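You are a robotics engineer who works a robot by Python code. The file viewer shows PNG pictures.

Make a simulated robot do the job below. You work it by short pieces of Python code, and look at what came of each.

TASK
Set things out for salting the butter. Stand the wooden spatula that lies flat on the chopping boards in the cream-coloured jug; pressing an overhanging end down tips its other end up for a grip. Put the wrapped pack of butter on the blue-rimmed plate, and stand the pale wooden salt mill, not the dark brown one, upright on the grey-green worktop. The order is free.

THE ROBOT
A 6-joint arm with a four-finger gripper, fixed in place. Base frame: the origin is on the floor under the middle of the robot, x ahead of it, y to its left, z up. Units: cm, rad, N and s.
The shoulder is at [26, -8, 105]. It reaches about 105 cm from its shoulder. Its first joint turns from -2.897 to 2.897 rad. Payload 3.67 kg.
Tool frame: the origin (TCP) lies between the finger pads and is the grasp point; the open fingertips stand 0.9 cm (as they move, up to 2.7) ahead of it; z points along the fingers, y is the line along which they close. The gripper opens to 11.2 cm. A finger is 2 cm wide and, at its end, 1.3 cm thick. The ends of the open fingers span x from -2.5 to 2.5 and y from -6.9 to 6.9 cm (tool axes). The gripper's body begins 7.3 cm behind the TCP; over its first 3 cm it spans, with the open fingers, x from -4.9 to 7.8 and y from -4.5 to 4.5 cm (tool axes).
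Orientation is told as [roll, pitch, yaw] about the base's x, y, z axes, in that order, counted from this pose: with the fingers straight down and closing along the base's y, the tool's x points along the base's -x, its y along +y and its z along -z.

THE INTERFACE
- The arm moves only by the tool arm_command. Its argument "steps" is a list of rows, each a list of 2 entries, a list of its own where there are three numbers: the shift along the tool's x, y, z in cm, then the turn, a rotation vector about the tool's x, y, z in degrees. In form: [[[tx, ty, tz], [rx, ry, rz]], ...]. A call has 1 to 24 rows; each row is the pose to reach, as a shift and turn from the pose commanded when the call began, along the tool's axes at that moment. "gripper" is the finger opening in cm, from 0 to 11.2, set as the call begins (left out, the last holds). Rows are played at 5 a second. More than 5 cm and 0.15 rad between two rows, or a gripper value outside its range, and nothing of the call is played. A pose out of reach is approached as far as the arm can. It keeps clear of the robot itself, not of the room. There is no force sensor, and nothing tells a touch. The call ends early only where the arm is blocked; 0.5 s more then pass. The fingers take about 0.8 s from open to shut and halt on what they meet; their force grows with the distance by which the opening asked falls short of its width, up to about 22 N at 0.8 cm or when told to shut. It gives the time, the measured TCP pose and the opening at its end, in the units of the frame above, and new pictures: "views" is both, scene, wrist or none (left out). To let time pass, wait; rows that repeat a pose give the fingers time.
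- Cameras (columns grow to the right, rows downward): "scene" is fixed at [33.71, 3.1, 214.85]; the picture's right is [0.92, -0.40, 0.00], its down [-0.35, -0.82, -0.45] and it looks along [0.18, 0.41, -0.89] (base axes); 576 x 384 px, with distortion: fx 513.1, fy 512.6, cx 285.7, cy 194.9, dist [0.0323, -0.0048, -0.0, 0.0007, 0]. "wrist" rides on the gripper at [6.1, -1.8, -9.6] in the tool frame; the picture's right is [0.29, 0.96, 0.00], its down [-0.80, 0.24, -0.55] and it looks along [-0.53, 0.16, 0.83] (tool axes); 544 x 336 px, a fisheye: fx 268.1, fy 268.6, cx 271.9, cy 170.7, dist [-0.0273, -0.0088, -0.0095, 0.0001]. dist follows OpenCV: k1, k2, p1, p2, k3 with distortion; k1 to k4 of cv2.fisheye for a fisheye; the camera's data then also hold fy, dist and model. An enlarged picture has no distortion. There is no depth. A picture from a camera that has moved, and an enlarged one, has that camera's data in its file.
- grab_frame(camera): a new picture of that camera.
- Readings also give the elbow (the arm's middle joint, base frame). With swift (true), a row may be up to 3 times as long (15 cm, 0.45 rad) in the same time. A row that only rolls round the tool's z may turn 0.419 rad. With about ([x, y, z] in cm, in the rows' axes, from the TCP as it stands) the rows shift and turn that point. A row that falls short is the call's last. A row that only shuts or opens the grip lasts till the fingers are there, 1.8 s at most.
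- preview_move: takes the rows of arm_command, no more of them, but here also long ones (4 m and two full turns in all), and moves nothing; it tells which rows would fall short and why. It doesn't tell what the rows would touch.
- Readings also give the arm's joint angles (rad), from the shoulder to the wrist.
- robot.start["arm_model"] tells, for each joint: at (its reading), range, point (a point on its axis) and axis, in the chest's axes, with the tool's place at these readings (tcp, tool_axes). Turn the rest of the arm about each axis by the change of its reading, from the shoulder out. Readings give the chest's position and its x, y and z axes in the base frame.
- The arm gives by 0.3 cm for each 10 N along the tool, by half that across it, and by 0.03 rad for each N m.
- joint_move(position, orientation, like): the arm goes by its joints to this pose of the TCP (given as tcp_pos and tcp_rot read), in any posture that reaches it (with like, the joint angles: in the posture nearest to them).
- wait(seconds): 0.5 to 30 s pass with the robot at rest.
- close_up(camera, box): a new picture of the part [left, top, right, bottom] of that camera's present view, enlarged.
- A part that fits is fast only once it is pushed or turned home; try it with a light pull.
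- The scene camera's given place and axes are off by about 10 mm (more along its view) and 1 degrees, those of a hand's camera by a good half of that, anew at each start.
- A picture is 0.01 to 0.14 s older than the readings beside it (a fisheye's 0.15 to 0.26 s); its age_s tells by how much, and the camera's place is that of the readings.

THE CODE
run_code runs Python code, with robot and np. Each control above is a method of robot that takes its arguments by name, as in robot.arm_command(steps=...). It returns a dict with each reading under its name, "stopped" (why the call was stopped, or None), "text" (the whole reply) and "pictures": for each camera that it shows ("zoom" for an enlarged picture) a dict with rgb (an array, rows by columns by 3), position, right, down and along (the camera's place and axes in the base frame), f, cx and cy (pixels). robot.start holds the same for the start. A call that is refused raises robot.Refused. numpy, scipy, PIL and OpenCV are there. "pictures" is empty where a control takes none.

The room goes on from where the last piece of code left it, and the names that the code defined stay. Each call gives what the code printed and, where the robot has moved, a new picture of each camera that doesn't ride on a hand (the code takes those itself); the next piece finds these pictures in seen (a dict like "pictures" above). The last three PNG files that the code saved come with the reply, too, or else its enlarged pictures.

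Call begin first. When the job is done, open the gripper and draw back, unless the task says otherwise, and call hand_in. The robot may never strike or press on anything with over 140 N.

Request:
begin()

```text
The code runs in /workdir/runs/start0.
clock: 0.0
tcp_pos: [69.01, -16.78, 130.97]
tcp_rot: [0.0, 0.0, 0.0]
finger_gap: 11.2
joint angles: [0.044, 0.049, 0.0, 1.428, 0.0, 1.665, -0.044]
elbow: [31.9, -8.59, 147.04]
chest position: [26.03, -0.05, 104.93]
chest axes: [[1.0, 0.0, -0.0014], [0.0, 1.0, 0.0005], [0.0014, -0.0005, 1.0]]
at 0 s; pictures: scene
```

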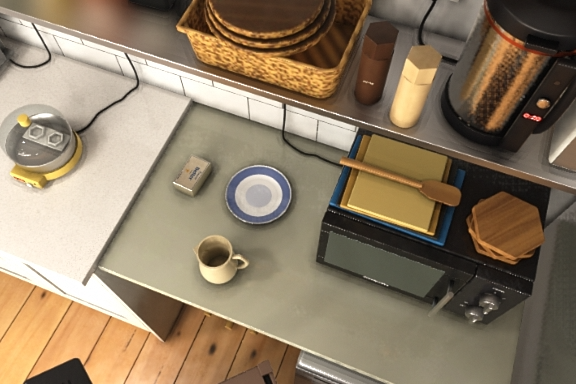

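```python
import json
from PIL import Image
print({k:v for k,v in robot.start.items() if k not in('pictures',)})
p=robot.start['pictures']['scene']
print({k:v for k,v in p.items() if k!='rgb'})
Image.fromarray(p['rgb']).resize((1728,1152),Image.LANCZOS).save('s0.png')
r=robot.grab_frame(camera='wrist')
w=r['pictures']['wrist']
print({k:v for k,v in w.items() if k!='rgb'})
Image.fromarray(w['rgb']).resize((1632,1008),Image.LANCZOS).save('w0.png')
```

```text
{'stopped': None, 'text': 'clock: 0.0\ntcp_pos: [69.01, -16.78, 130.97]\ntcp_rot: [0.0, 0.0, 0.0]\nfinger_gap: 11.2\njoint angles: [0.044, 0.049, 0.0, 1.428, 0.0, 1.665, -0.044]\nelbow: [31.9, -8.59, 147.04]\nchest position: [26.03, -0.05, 104.93]\nchest axes: [[1.0, 0.0, -0.0014], [0.0, 1.0, 0.0005], [0.0014, -0.0005, 1.0]]', 'clock': 0.0, 'tcp_pos': [69.01, -16.78, 130.97], 'tcp_rot': [0.0, 0.0, 0.0], 'finger_gap': 11.2, 'joint angles': [0.044, 0.049, 0.0, 1.428, 0.0, 1.665, -0.044], 'elbow': [31.9, -8.59, 147.04], 'chest position': [26.03, -0.05, 104.93], 'chest axes': [[1.0, 0.0, -0.0014], [0.0, 1.0, 0.0005], [0.0014, -0.0005, 1.0]], 'arm_model': {'at': [0.04346, 0.04817, 0.0, 1.4275, -0.0007, 1.66452, -0.04363], 'range': [[-2.86234, 2.86234], [-1.46608, 2.05949], [0.0, 0.0], [0.03491, 2.56563], [-2.86234, 2.86234], [-2.00713, 2.00713], [-3.00197, 3.00197]], 'point': [[-0.13, -7.96, -14.88], [-0.15, -7.95, 0.12], [0.45, -7.97, 12.82], [5.83, -8.19, 42.28], [17.41, -8.69, 47.43], [42.53, -16.69, 49.9], [42.55, -16.7, 42.9]], 'axis': [[0.0014, -0.0005, -1.0], [0.0435, 0.9991, -0.0004], [0.0, 0.0, 0.0], [0.0435, 0.9991, -0.0004], [0.9944, -0.0432, 0.0964], [0.0436, 0.9991, -0.0011], [0.0027, -0.0012, -1.0]], 'slides': [False, False, False, False, False, False, False], 'tcp': [42.6, -16.72, 26.25], 'tool_axes': [[-1.0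, -0.0001, -0.0027], [-0.0001, 1.0, -0.0012], [0.0027, -0.0012, -1.0]]}}
{'position': array([ 33.71,   3.1 , 214.85]), 'right': array([ 0.9181, -0.3962,  0.    ]), 'down': array([-0.3542, -0.8208, -0.448 ]), 'along': array([ 0.1775,  0.4114, -0.894 ]), 'f': 513.1, 'cx': 285.7, 'cy': 194.9, 'fy': 512.6, 'dist': array([ 0.0323, -0.0048, -0.    ,  0.0007,  0.    ]), 'model': 'radial', 'age_s': 0.103}
{'position': array([ 63.  , -18.64, 140.54]), 'right': array([-2.886e-01,  9.575e-01, -7.000e-04]), 'down': array([0.7967, 0.2406, 0.5544]), 'along': array([ 0.531 ,  0.1594, -0.8322]), 'f': 268.1, 'cx': 271.9, 'cy': 170.7, 'fy': 268.6, 'dist': array([-0.0273, -0.0088, -0.0095,  0.0001]), 'model': 'fisheye', 'age_s': 0.204}
at 0 s; pictures: s0.png, w0.png
```

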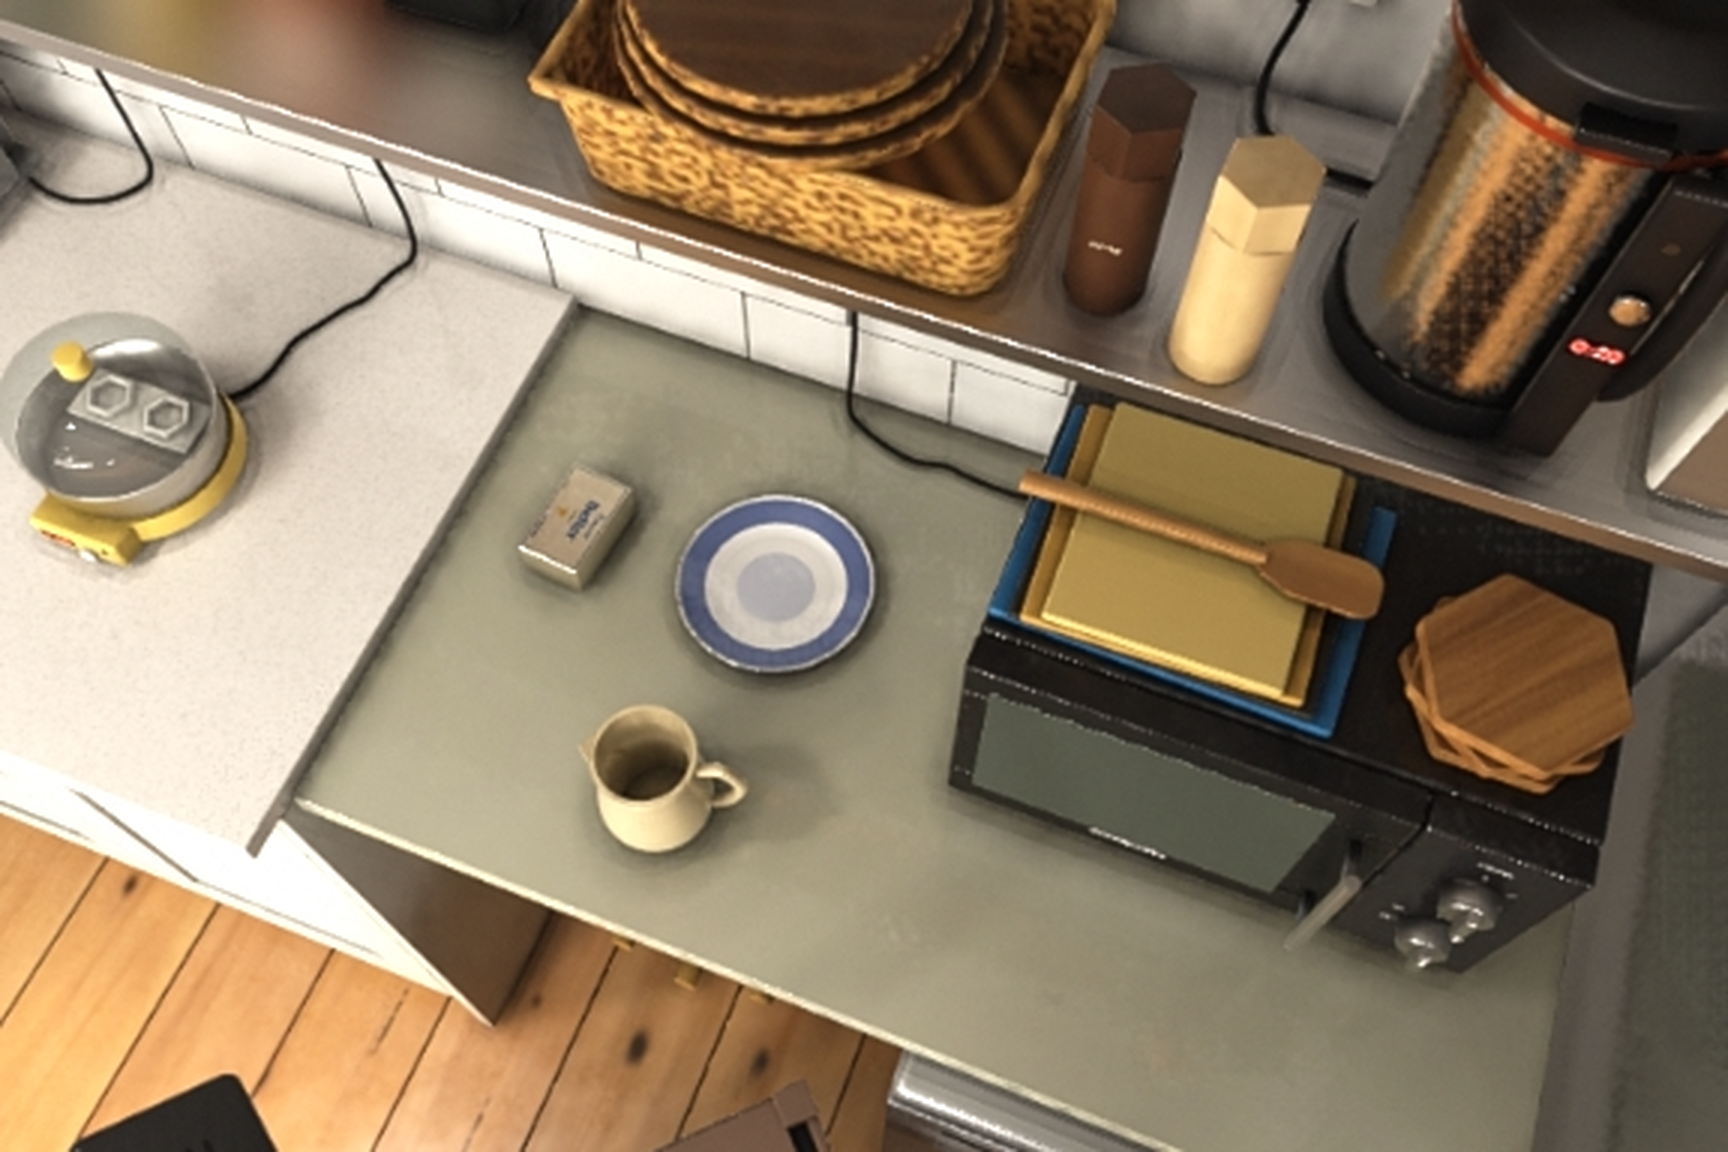

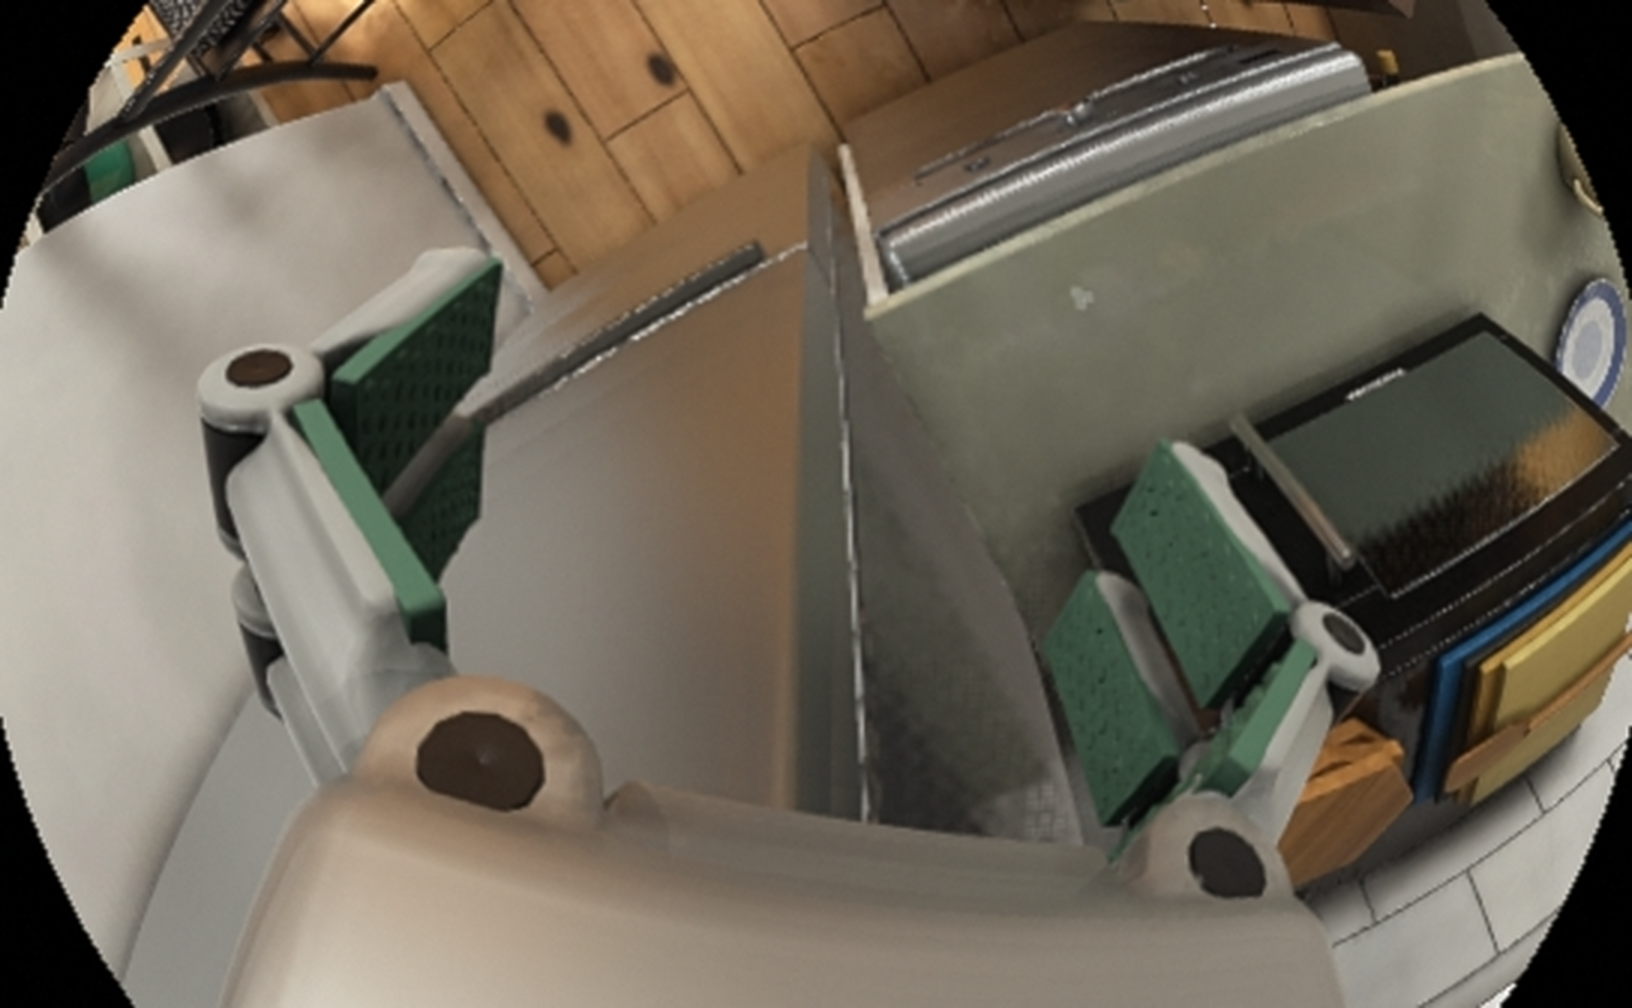

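```python
import cv2
from scipy.spatial.transform import Rotation as Rot
np.set_printoptions(precision=2,suppress=True,linewidth=150)
R0=np.array([[-1,0,0],[0,1,0],[0,0,-1.]])
def Rfrom(rpy): return Rot.from_euler('xyz',rpy).as_matrix()@R0
def rpyfrom(R): return Rot.from_matrix(R@R0.T).as_euler('xyz')
def camR(c): return np.array([c['right'],c['down'],c['along']]).T
def ray(c,u,v):
    K=np.array([[c['f'],0,c['cx']],[0,c.get('fy',c['f']),c['cy']],[0,0,1.]])
    pt=np.array([[[u,v]]],float)
    m=c.get('model')
    if m=='fisheye':
        xd=(u-K[0,2])/K[0,0]; yd=(v-K[1,2])/K[1,1]; td=np.hypot(xd,yd); th=td; k=c['dist']
        for i in range(30):
            f=th*(1+k[0]*th**2+k[1]*th**4+k[2]*th**6+k[3]*th**8)-td
            df=1+3*k[0]*th**2+5*k[1]*th**4+7*k[2]*th**6+9*k[3]*th**8
            th-=f/df
        s=np.sin(th)/max(td,1e-9)
        d=np.array([xd*s,yd*s,np.cos(th)])
    else:
        dist=c.get('dist')
        if dist is None: dist=np.zeros(5)
        x=cv2.undistortPoints(pt,K,np.array(dist,float))[0,0]
        d=np.array([x[0],x[1],1.])
    d=camR(c)@d
    return d/np.linalg.norm(d)
def proj(c,P):
    P=np.atleast_2d(np.array(P,float))
    X=(P-np.array(c['position']))@camR(c)
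    fy=c.get('fy',c['f'])
    if c.get('model')=='fisheye':
        r=np.hypot(X[:,0],X[:,1]); th=np.arctan2(r,X[:,2]); k=c['dist']
        td=th*(1+k[0]*th**2+k[1]*th**4+k[2]*th**6+k[3]*th**8)
        return np.c_[c['cx']+c['f']*td*X[:,0]/np.maximum(r,1e-9),c['cy']+fy*td*X[:,1]/np.maximum(r,1e-9)]
    x=X[:,0]/X[:,2];y=X[:,1]/X[:,2]
    d=c.get('dist')
    if d is not None and len(d)==5:
        r2=x*x+y*y; s=1+d[0]*r2+d[1]*r2**2+d[4]*r2**3
        x,y=x*s+2*d[2]*x*y+d[3]*(r2+2*x*x),y*s+d[2]*(r2+2*y*y)+2*d[3]*x*y
    return np.c_[c['cx']+c['f']*x,c['cy']+fy*y]
def onz(c,u,v,z):
    d=ray(c,u,v);o=np.array(c['position']);return o+d*(z-o[2])/d[2]
def tri(*obs):
    A=np.zeros((3,3));b=np.zeros(3);L=[]
    for c,u,v in obs:
        d=ray(c,u,v);o=np.array(c['position']);M=np.eye(3)-np.outer(d,d);A+=M;b+=M@o;L.append((M,o))
    P=np.linalg.solve(A,b)
    return P,np.array([np.linalg.norm(M@(P-o)) for M,o in L])
def save(c,name,s=3):
    im=Image.fromarray(c['rgb']);im.resize((int(im.width*s),int(im.height*s)),Image.LANCZOS).save(name)
def d3(u,v,s=3): return ((u+.5)/s-.5,(v+.5)/s-.5)
S0=p;W0=w
print(tri((S0,*d3(950,785)),(W0,*d3(1482,315))))
print(tri((S0,*d3(775,587)),(W0,*d3(1590,347))))
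print(tri((S0,*d3(1285,945)),(W0,*d3(1236,420))))
print(tri((S0,*d3(1330,737)),(W0,*d3(1438,655))))
print(tri((S0,*d3(1378,598)),(W0,*d3(1450,778))))
for nm,box in dict(a=[310,110,500,260],b=[330,0,480,140],c=[160,140,310,300]).items():
    z=robot.close_up(camera='scene',box=box)['pictures']['zoom']
    globals()['Z'+nm]=z
    print({k:v for k,v in z.items() if k!='rgb'},z['rgb'].shape)
    save(z,'z'+nm+'.png',1.5)
```

```text
(array([58.28, 39.91, 90.67]), array([0.26, 0.26]))
(array([51.65, 63.78, 89.27]), array([0.02, 0.02]))
(array([76.1 , 16.57, 94.09]), array([0.22, 0.22]))
(array([ 78.65,  25.5 , 114.77]), array([0.19, 0.19]))
(array([ 85.18,  32.17, 118.85]), array([0.21, 0.21]))
{'position': array([ 33.71,   3.1 , 214.85]), 'right': array([ 0.92, -0.4 ,  0.  ]), 'down': array([-0.35, -0.82, -0.45]), 'along': array([ 0.18,  0.41, -0.89]), 'f': 1313.2, 'cx': -15.6, 'cy': 217.2, 'age_s': 0.103} (384, 576, 3)
{'position': array([ 33.71,   3.1 , 214.85]), 'right': array([ 0.92, -0.4 ,  0.  ]), 'down': array([-0.35, -0.82, -0.45]), 'along': array([ 0.18,  0.41, -0.89]), 'f': 1412.2, 'cx': -38.5, 'cy': 534.2, 'age_s': 0.103} (384, 576, 3)
{'position': array([ 33.71,   3.1 , 214.85]), 'right': array([ 0.92, -0.4 ,  0.  ]), 'down': array([-0.35, -0.82, -0.45]), 'along': array([ 0.18,  0.41, -0.89]), 'f': 1231.5, 'cx': 409.4, 'cy': 131.8, 'age_s': 0.103} (384, 576, 3)
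at 0 s; pictures: za.png, zb.png, zc.png
```

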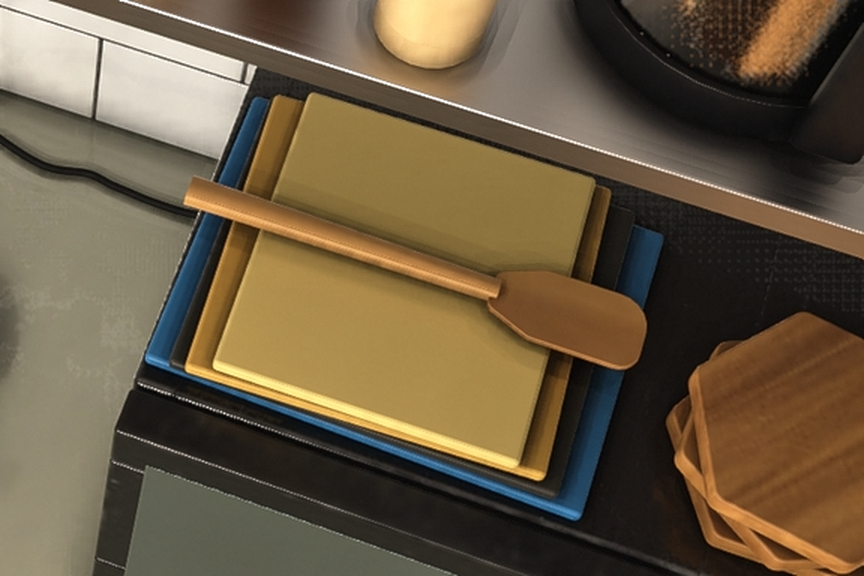

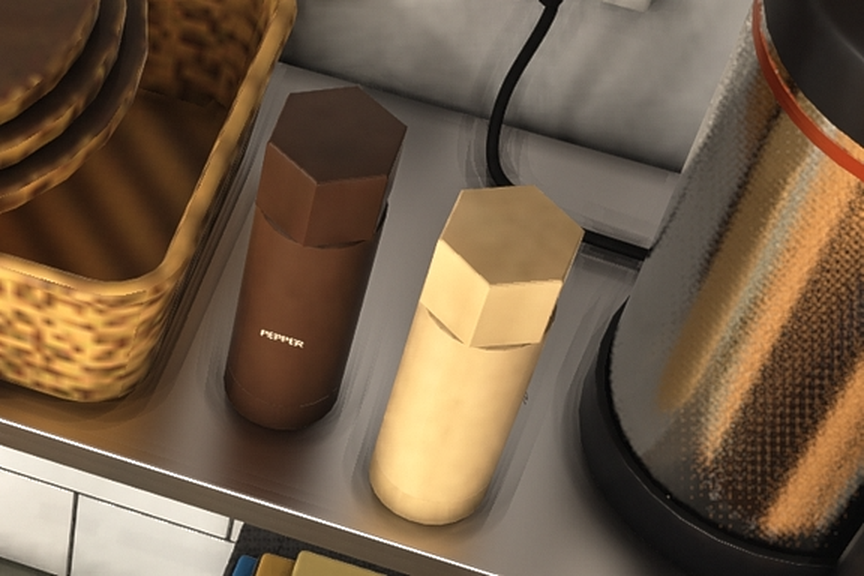

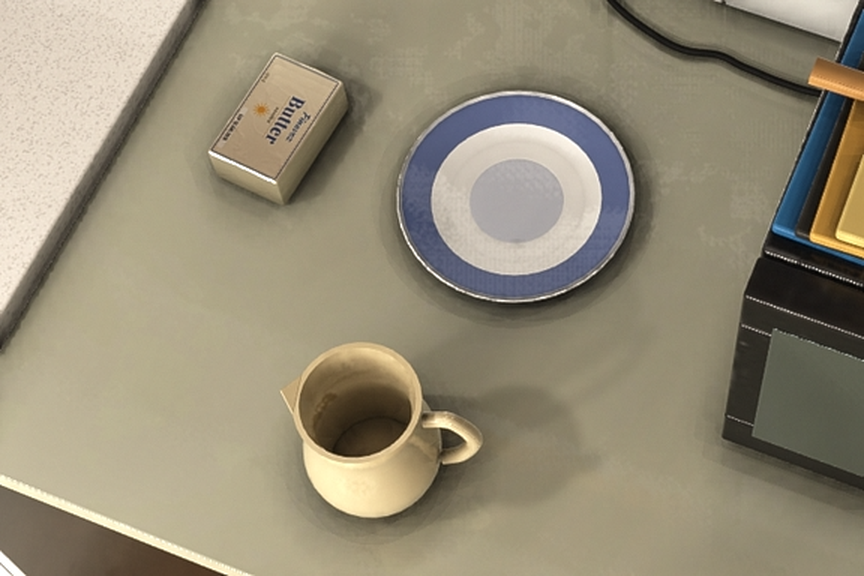

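```python
for nm,(u,v,z) in dict(frontL=(300,803,89),frontR=(1170,1148,89),backL=(578,305,89),backR=(1045,455,89),plate=(775,587,89.5),butter=(577,515,93),jugbase=(655,810,89),jugtop=(645,750,102),
  mwFLb=(950,785,90),mwFLt=(968,662,114),mwFRt=(1595,885,114),mwBR=(1650,565,114),hend=(1025,482,119),bend=(1380,597,119),
  b1=(1117,403,118),b2=(1344,468,118),b3=(1287,694,118),b4=(1042,615,118),shelf1=(0,60,135),shelf2=(1728,585,135),saltbase=(1215,350,135),salttop=(1272,172,150),pepbase=(1107,280,135),peptop=(1146,97,150)).items():
    print(nm,onz(S0,*d3(u,v),z))
for nm,(u,v,z) in dict(cornerR=(868,318,89),e=(1520,58,89)).items(): print(nm,onz(W0,*d3(u,v),z))
```

```text
frontL [ 6.9  60.83 89.  ]
frontR [61.52  7.05 89.  ]
backL [ 45.37 101.15  89.  ]
backR [80.6  66.77 89.  ]
plate [51.6  63.66 89.5 ]
butter [37.37 75.84 93.  ]
jugbase [34.35 48.24 89.  ]
jugtop [ 35.23  48.46 102.  ]
mwFLb [58.15 40.01 90.  ]
mwFLt [ 58.53  40.79 114.  ]
mwFRt [ 89.74   9.8  114.  ]
mwBR [107.56  28.13 114.  ]
hend [ 67.09  50.12 119.  ]
bend [ 85.5   32.12 119.  ]
b1 [ 76.75  54.04 118.  ]
b2 [ 89.26  42.46 118.  ]
b3 [ 76.37  28.61 118.  ]
b4 [ 63.8   40.49 118.  ]
shelf1 [ 11.25 100.63 135.  ]
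shelf2 [ 95.44  20.1  135.  ]
saltbase [ 76.64  46.17 135.  ]
salttop [ 77.1  47.1 150. ]
pepbase [ 72.96  53.71 135.  ]
peptop [ 73.4   54.59 150.  ]
cornerR [ 79.73 -10.01  89.  ]
e [33.01 35.91 89.  ]
at 0 s; pictures: none, as the robot has not moved
```

```python
from scipy.optimize import least_squares
AM=robot.start['arm_model']; CP=np.array(robot.start['chest position']); CA=np.array(robot.start['chest axes']).T
def fk(q,full=False):
    T=np.eye(4); pts=[]
    for i in range(7):
        ax=np.array(AM['axis'][i]);pt=np.array(AM['point'][i])
        pts.append(CP+CA@(T[:3,:3]@pt+T[:3,3]))
        if i==2: continue
        ax=ax/np.linalg.norm(ax)
        Rr=Rot.from_rotvec(ax*(q[i]-AM['at'][i])).as_matrix()
        Ti=np.eye(4);Ti[:3,:3]=Rr;Ti[:3,3]=pt-Rr@pt
        T=T@Ti
    P=CP+CA@(T[:3,:3]@np.array(AM['tcp'])+T[:3,3]); R=CA@T[:3,:3]@np.array(AM['tool_axes']).T
    return (P,R,np.array(pts)) if full else (P,R)
IDX=[0,1,3,4,5,6]
LO=np.array([r[0] for r in AM['range']])[IDX];HI=np.array([r[1] for r in AM['range']])[IDX]
def ik(P,R,q0):
    def ex(x):
        q=np.zeros(7);q[IDX]=x;return q
    def f(x):
        p_,R_=fk(ex(x));return np.r_[p_-P,30*Rot.from_matrix(R_@R.T).as_rotvec()]
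    s=least_squares(f,np.clip(np.array(q0)[IDX],LO+1e-3,HI-1e-3),bounds=(LO,HI))
    return ex(s.x),np.linalg.norm(s.fun)
ANG=np.radians(45.4)
EA=np.array([np.cos(ANG),np.sin(ANG),0]);EB=np.array([-np.sin(ANG),np.cos(ANG),0]);EZ=np.array([0,0,1.])
def C(a,b,z): return a*EA+b*EB+z*EZ
def toC(P): P=np.array(P);return np.stack([P@EA,P@EB,P@EZ],-1)
def ori(az,tilt,roll=0):
    # az: heading (deg, base) ; tilt from straight down toward heading ; roll about tool z
    return Rot.from_euler('z',az,degrees=True).as_matrix()@Rot.from_euler('y',-tilt,degrees=True).as_matrix()@R0@Rot.from_euler('z',roll,degrees=True).as_matrix()
class St: pass
st=St(); st.P=np.array(robot.start['tcp_pos']); st.R=Rfrom(robot.start['tcp_rot']); st.q=np.array(robot.start['joint angles']); st.last=robot.start
def upd(r,verbose=True):
    st.last=r; st.q=np.array(r['joint angles']); st.mP=np.array(r['tcp_pos']); st.mR=Rfrom(r['tcp_rot'])
    if verbose: print('t',r['clock'],'tcp',st.mP,'C',toC(st.mP),'err',st.mP-st.P,'rerr',np.degrees(Rot.from_matrix(st.mR@st.R.T).as_rotvec()),'gap',r['finger_gap'],'q',st.q,'stopped',r['stopped'])
def path(wps,step=3.0,astep=0.1):
    out=[];P0,Rr=st.P,st.R
    for P,R in wps:
        P=np.array(P,float)
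        rv=Rot.from_matrix(Rr.T@R).as_rotvec()
        n=max(1,int(np.ceil(max(np.linalg.norm(P-P0)/step,np.linalg.norm(rv)/astep))))
        for i in range(1,n+1):
            out.append((P0+(P-P0)*i/n,Rr@Rot.from_rotvec(rv*i/n).as_matrix()))
        P0,Rr=P,R
    return out
def rows(ps):
    return [[(st.R.T@(P-st.P)).tolist(),np.degrees(Rot.from_matrix(st.R.T@R).as_rotvec()).tolist()] for P,R in ps]
def check(wps,show=True):
    q=st.q.copy();worst=0;jump=0
    for P,R in path(wps):
        q2,e=ik(P,R,q);worst=max(worst,e);jump=max(jump,np.abs(q2-q).max());q=q2
    pts=fk(q,True)[2]
    if show: print('ik worst',round(worst,3),'jump',round(jump,2),'q',q,'elbowC',toC(pts[3]),'wristC',toC(pts[5]))
    return worst,jump,q
def preview(wps):
    r=robot.preview_move(steps=rows(wps));print(r['text']);return r
def go(wps,step=3.0,astep=0.1,gripper=None,views=None,verbose=True):
    ps=path(wps,step,astep)
    while ps:
        ch,ps=ps[:24],ps[24:]
        kw={}
        if gripper is not None: kw['gripper']=gripper;gripper=None
        if views and not ps: kw['views']=views
        r=robot.arm_command(steps=rows(ch),**kw)
        st.P,st.R=ch[-1]
        upd(r,verbose and (not ps or bool(r['stopped'])))
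        if r['stopped']:
            print(r['text']); st.P,st.R=st.mP.copy(),st.mR.copy(); return r
    return r
def grip(g,n=1):
    r=robot.arm_command(steps=[[[0,0,0],[0,0,0]]]*n,gripper=g);upd(r);return r
PIC={}
def snap(name,cam='wrist',s=3):
    c=robot.grab_frame(camera=cam)['pictures'][cam];c['tcp']=(st.mP.copy(),st.mR.copy());PIC[name]=c;save(c,name+'.png',s);return c
def zoom(name,cam,box,s=2):
    c=robot.close_up(camera=cam,box=box)['pictures']['zoom'];c['tcp']=(st.mP.copy(),st.mR.copy());PIC[name]=c;save(c,name+'.png',s);return c
print(fk(st.q))
wp=[(C(45,-30,135),ori(30,10)),(C(55,-18,135),ori(45,35))]
check(wp);preview(wp)
```

```text
(array([ 68.67, -16.79, 131.05]), array([[-1.,  0., -0.],
       [ 0.,  1.,  0.],
       [ 0.,  0., -1.]]))
ik worst 0.0 jump 0.1 q [-1.23 -0.29  0.    1.82 -0.28  1.07  0.51] elbowC [  4.81 -27.6  146.78] wristC [ 41.43 -17.9  154.37]
every row is in reach
at 0 s; pictures: scene
```

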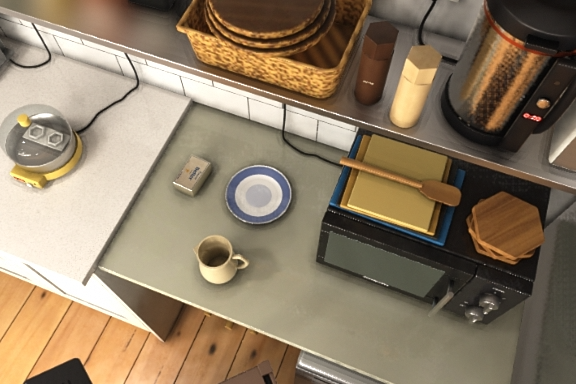

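```python
go(wp,step=4,astep=0.12)
snap('w1');
```

```text
t 3.9 tcp [ 51.3   26.52 135.06] C [ 54.9  -17.91 135.06] err [-0.13 -0.    0.06] rerr [-0.1  -0.03 -0.15] gap 11.2 q [-1.24 -0.3   0.    1.82 -0.29  1.07  0.52] stopped None
at 4 s; pictures: scene, w1.png
```

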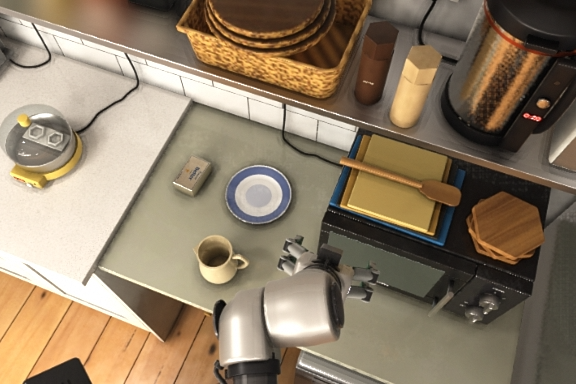

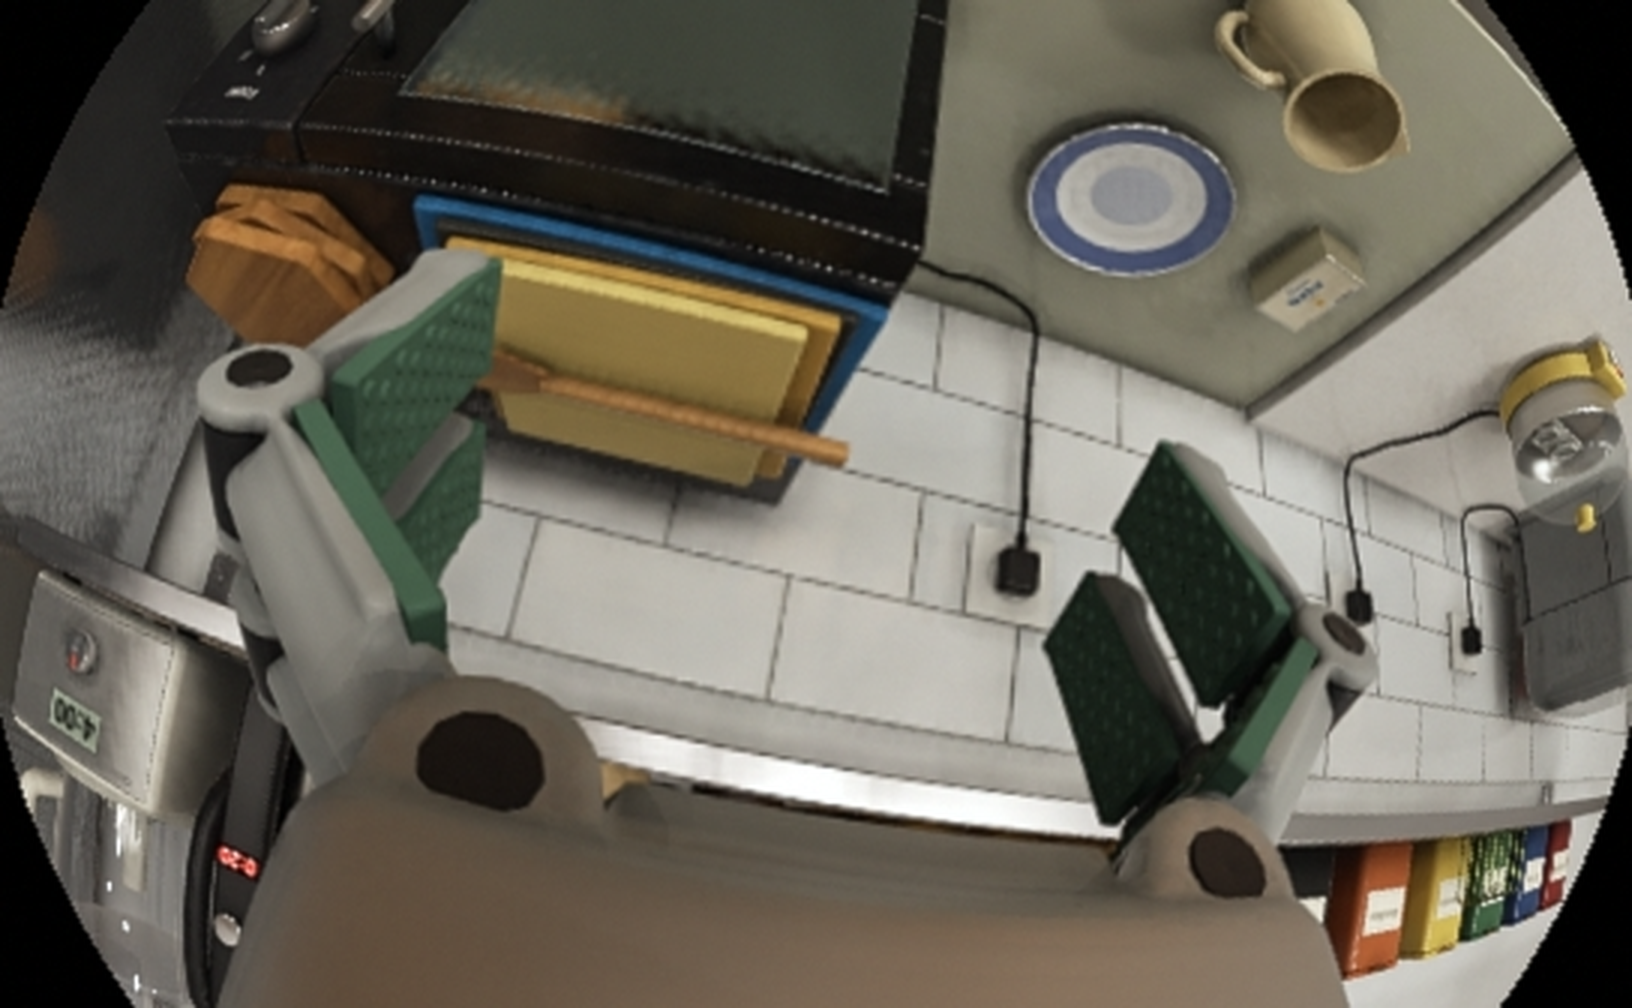

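```python
W1=PIC['w1']
def T2(n,a,b,c1=None,c2=None):
    P,e=tri((S0,*d3(*a)),(W1,*d3(*b)));print(n,toC(P),e)
T2('hend',(1024,481),(848,453))
T2('neck',(1264,557),(543,378))
T2('plate',(775,587),(1131,196))
T2('jugtop',(645,751),(1342,121))
T2('spout',(579,748),(1409,155))
T2('backL',(578,305),(1250,417))
T2('timer',(1596,351),(237,860))
T2('knob',(1628,310),(228,930))
T2('blueFR',(1330,732),(417,197))
T2('blueFL',(990,610),(884,310))
T2('topFL',(1043,610),(806,335))
T2('topBL',(1117,403),(752,486))
T2('butter',(577,515),(1310,292))
print(toC(W1['position']))
for u,v in [(700,735),(700,778),(1000,785),(1000,828)]:
    d=ray(W1,*d3(u,v));o=W1['position']
    print([toC(o+d*(a-o@EA)/(d@EA)) for a in (74,77,80)])
for z in (135,138,141,144):print(toC(onz(S0,*d3(1100,375),z)))
```

```text
hend [ 82.16 -12.38 120.09] [0.22 0.22]
neck [ 82.8  -29.61 119.7 ] [0.47 0.47]
plate [80.98  7.07 91.7 ] [0.54 0.54]
jugtop [ 59.94   8.8  101.83] [0.72 0.72]
spout [ 58.38  13.49 102.54] [0.98 0.98]
backL [103.07  37.62  90.83] [0.38 0.38]
timer [ 83.18 -39.61 149.14] [0.7 0.7]
knob [ 82.71 -39.51 153.14] [0.71 0.71]
blueFR [ 73.79 -37.43 115.92] [0.69 0.69]
blueFL [ 73.07 -13.41 117.19] [0.02 0.02]
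topFL [ 73.19 -16.81 119.62] [0.21 0.21]
topBL [ 91.45 -16.44 119.29] [0.33 0.33]
butter [80.98 26.67 92.38] [0.5 0.5]
[ 44.45 -19.56 139.43]
[array([ 74.  , -17.39, 136.82]), array([ 77.  , -17.17, 136.56]), array([ 80.  , -16.95, 136.29])]
[array([ 74.  , -17.09, 138.39]), array([ 77.  , -16.84, 138.28]), array([ 80.  , -16.59, 138.18])]
[array([ 74.  ,  -5.33, 136.71]), array([ 77.  ,  -3.89, 136.44]), array([ 80.  ,  -2.44, 136.16])]
[array([ 74.  ,  -5.07, 138.46]), array([ 77.  ,  -3.6 , 138.36]), array([ 80.  ,  -2.13, 138.26])]
[ 82.3  -16.01 135.  ]
[ 80.18 -16.23 138.  ]
[ 78.06 -16.45 141.  ]
[ 75.94 -16.67 144.  ]
at 4 s; pictures: none, as the robot has not moved
```

```python
wp=[(C(58,2,122),ori(60,10))]
check(wp);go(wp,step=4,astep=0.12);snap('w2')
wp=[(C(66,20,115),ori(65,20))]
check(wp);go(wp,step=4,astep=0.12);snap('w3');
```

```text
ik worst 0.0 jump 0.06 q [-1.48  0.15  0.    1.57 -0.08  1.26  0.45] elbowC [ 20.34 -17.63 146.4 ] wristC [ 54.02   0.96 145.29]
t 6.5 tcp [ 39.22  42.63 121.91] C [ 57.89   2.01 121.91] err [-0.08 -0.07 -0.09] rerr [ 0.05  0.04 -0.12] gap 11.2 q [-1.48  0.14  0.    1.58 -0.08  1.26  0.46] stopped None
ik worst 0.0 jump 0.06 q [-1.64  0.49  0.    1.31 -0.19  1.04  0.57] elbowC [ 28.15  -6.45 140.51] wristC [ 58.37  17.29 137.22]
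t 8.2 tcp [ 32.04  61.1  114.87] C [ 66.    20.09 114.87] err [-0.06  0.06 -0.13] rerr [-0.66 -0.05 -0.03] gap 11.2 q [-1.64  0.49  0.    1.3  -0.19  1.06  0.58] stopped None
at 8 s; pictures: scene, w2.png, w3.png
```

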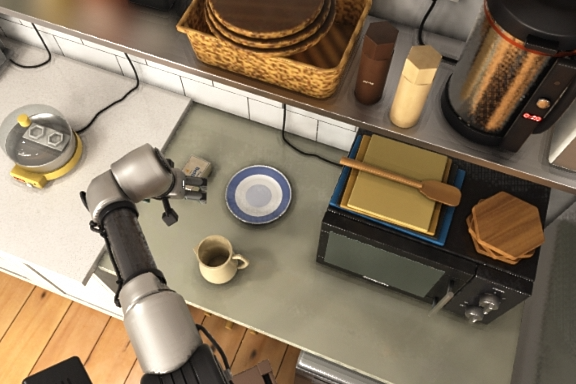

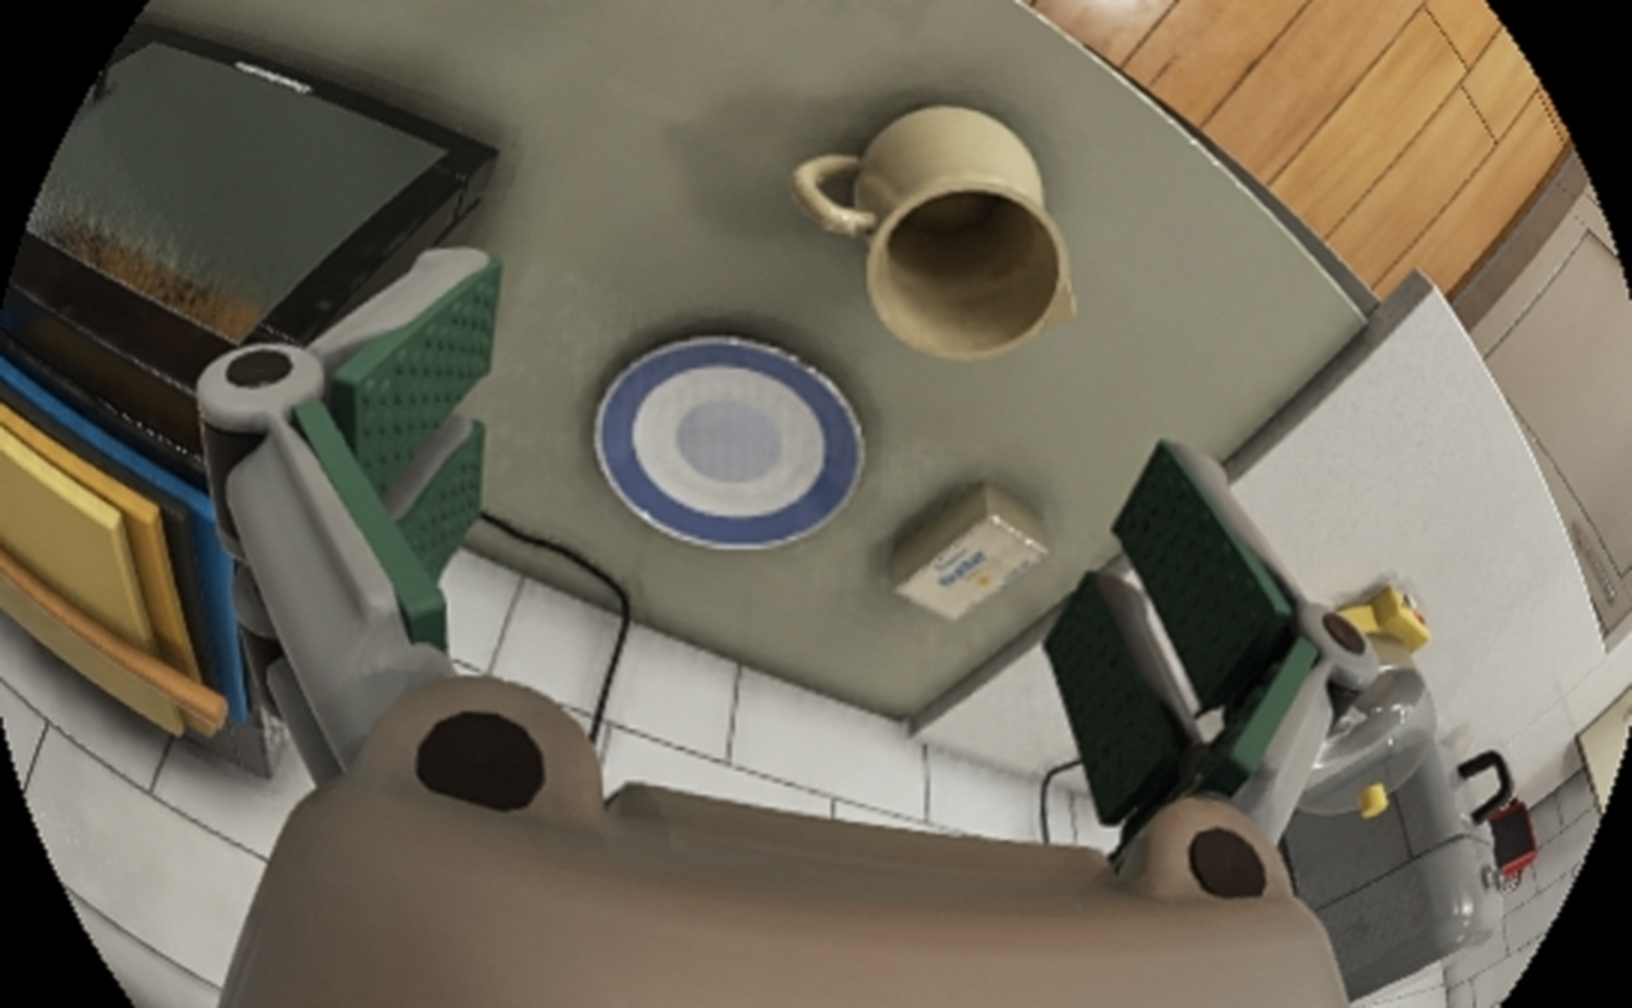

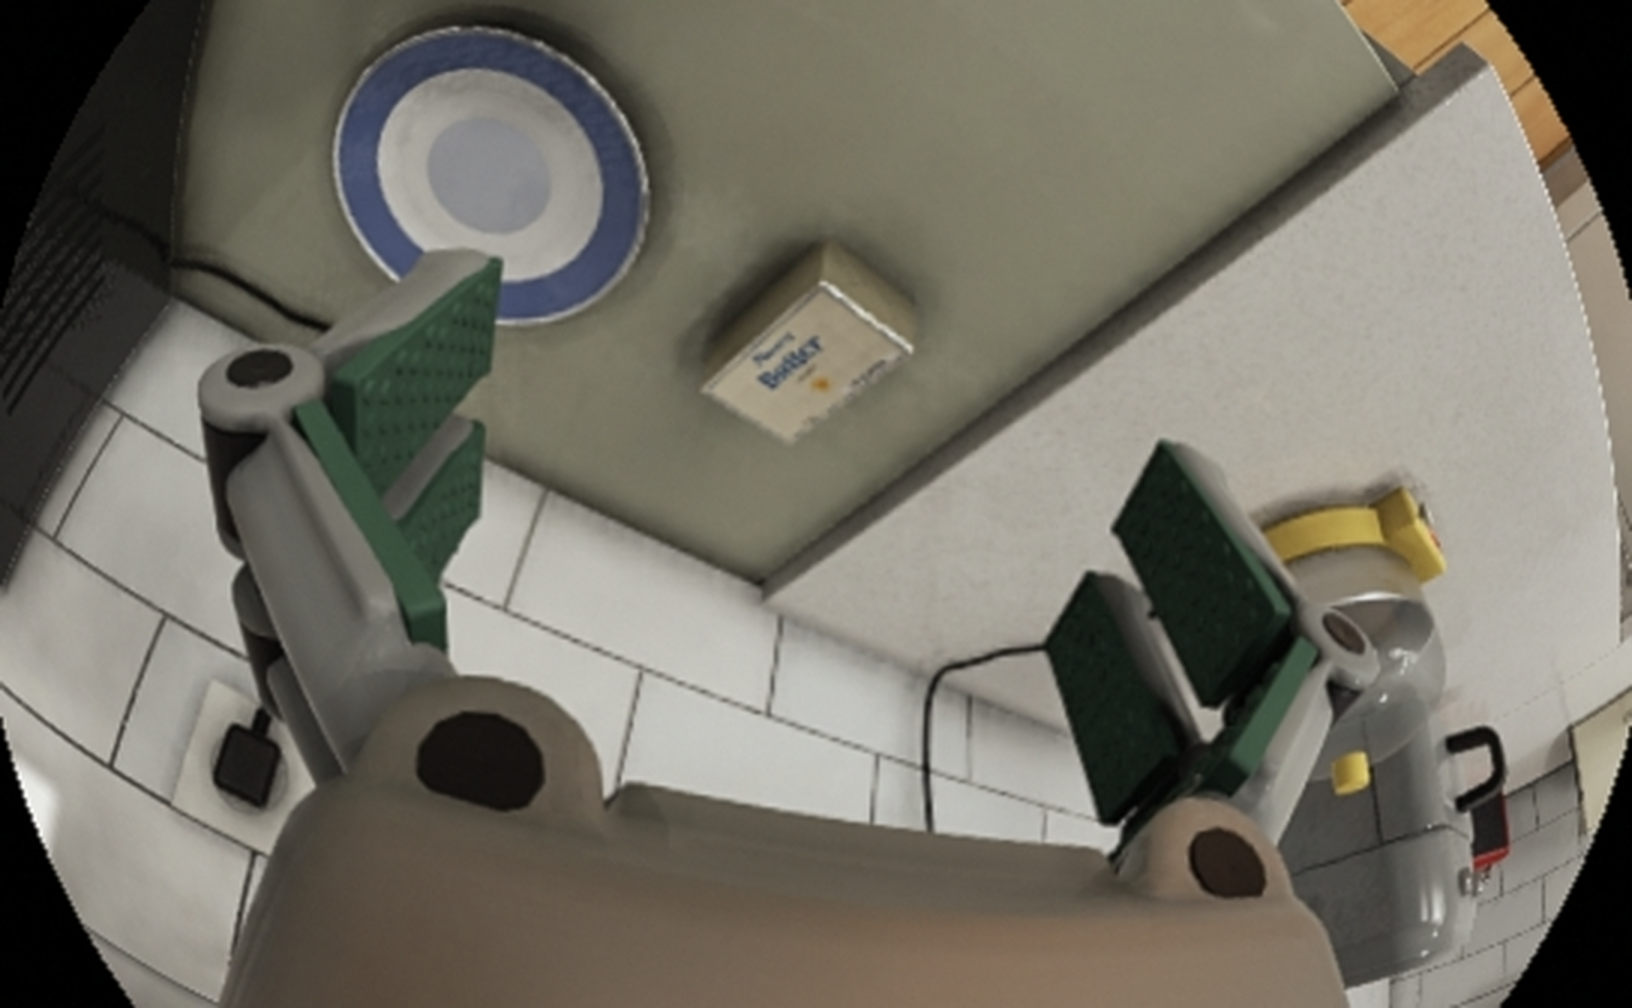

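```python
wp=[(C(68,14,113),ori(65,10,-70))]
check(wp);go(wp,step=4,astep=0.12);snap('w4')
wp=[(C(68,20,113),ori(65,15,60))]
check(wp);go(wp,step=4,astep=0.12);snap('w5');
```

```text
ik worst 0.0 jump 0.12 q [-1.52  0.54  0.    1.23 -0.07  1.21 -0.82] elbowC [ 31.34  -7.29 139.35] wristC [ 64.13  12.62 136.29]
t 10.9 tcp [ 37.56  58.34 113.  ] C [ 67.91  14.22 113.  ] err [-0.22  0.09  0.  ] rerr [-0.03 -0.01 -0.  ] gap 11.2 q [-1.52  0.53  0.    1.24 -0.07  1.21 -0.81] stopped None
ik worst 0.0 jump 0.11 q [-1.6   0.59  0.    1.17 -0.13  1.15  1.55] elbowC [ 31.09  -4.63 138.06] wristC [ 62.23  17.95 135.84]
t 15.2 tcp [ 33.35  62.4  113.05] C [ 67.85  20.07 113.05] err [-0.16 -0.06  0.05] rerr [-0.13  0.15 -0.21] gap 11.2 q [-1.6   0.58  0.    1.17 -0.13  1.16  1.56] stopped None
at 15 s; pictures: scene, w4.png, w5.png
```

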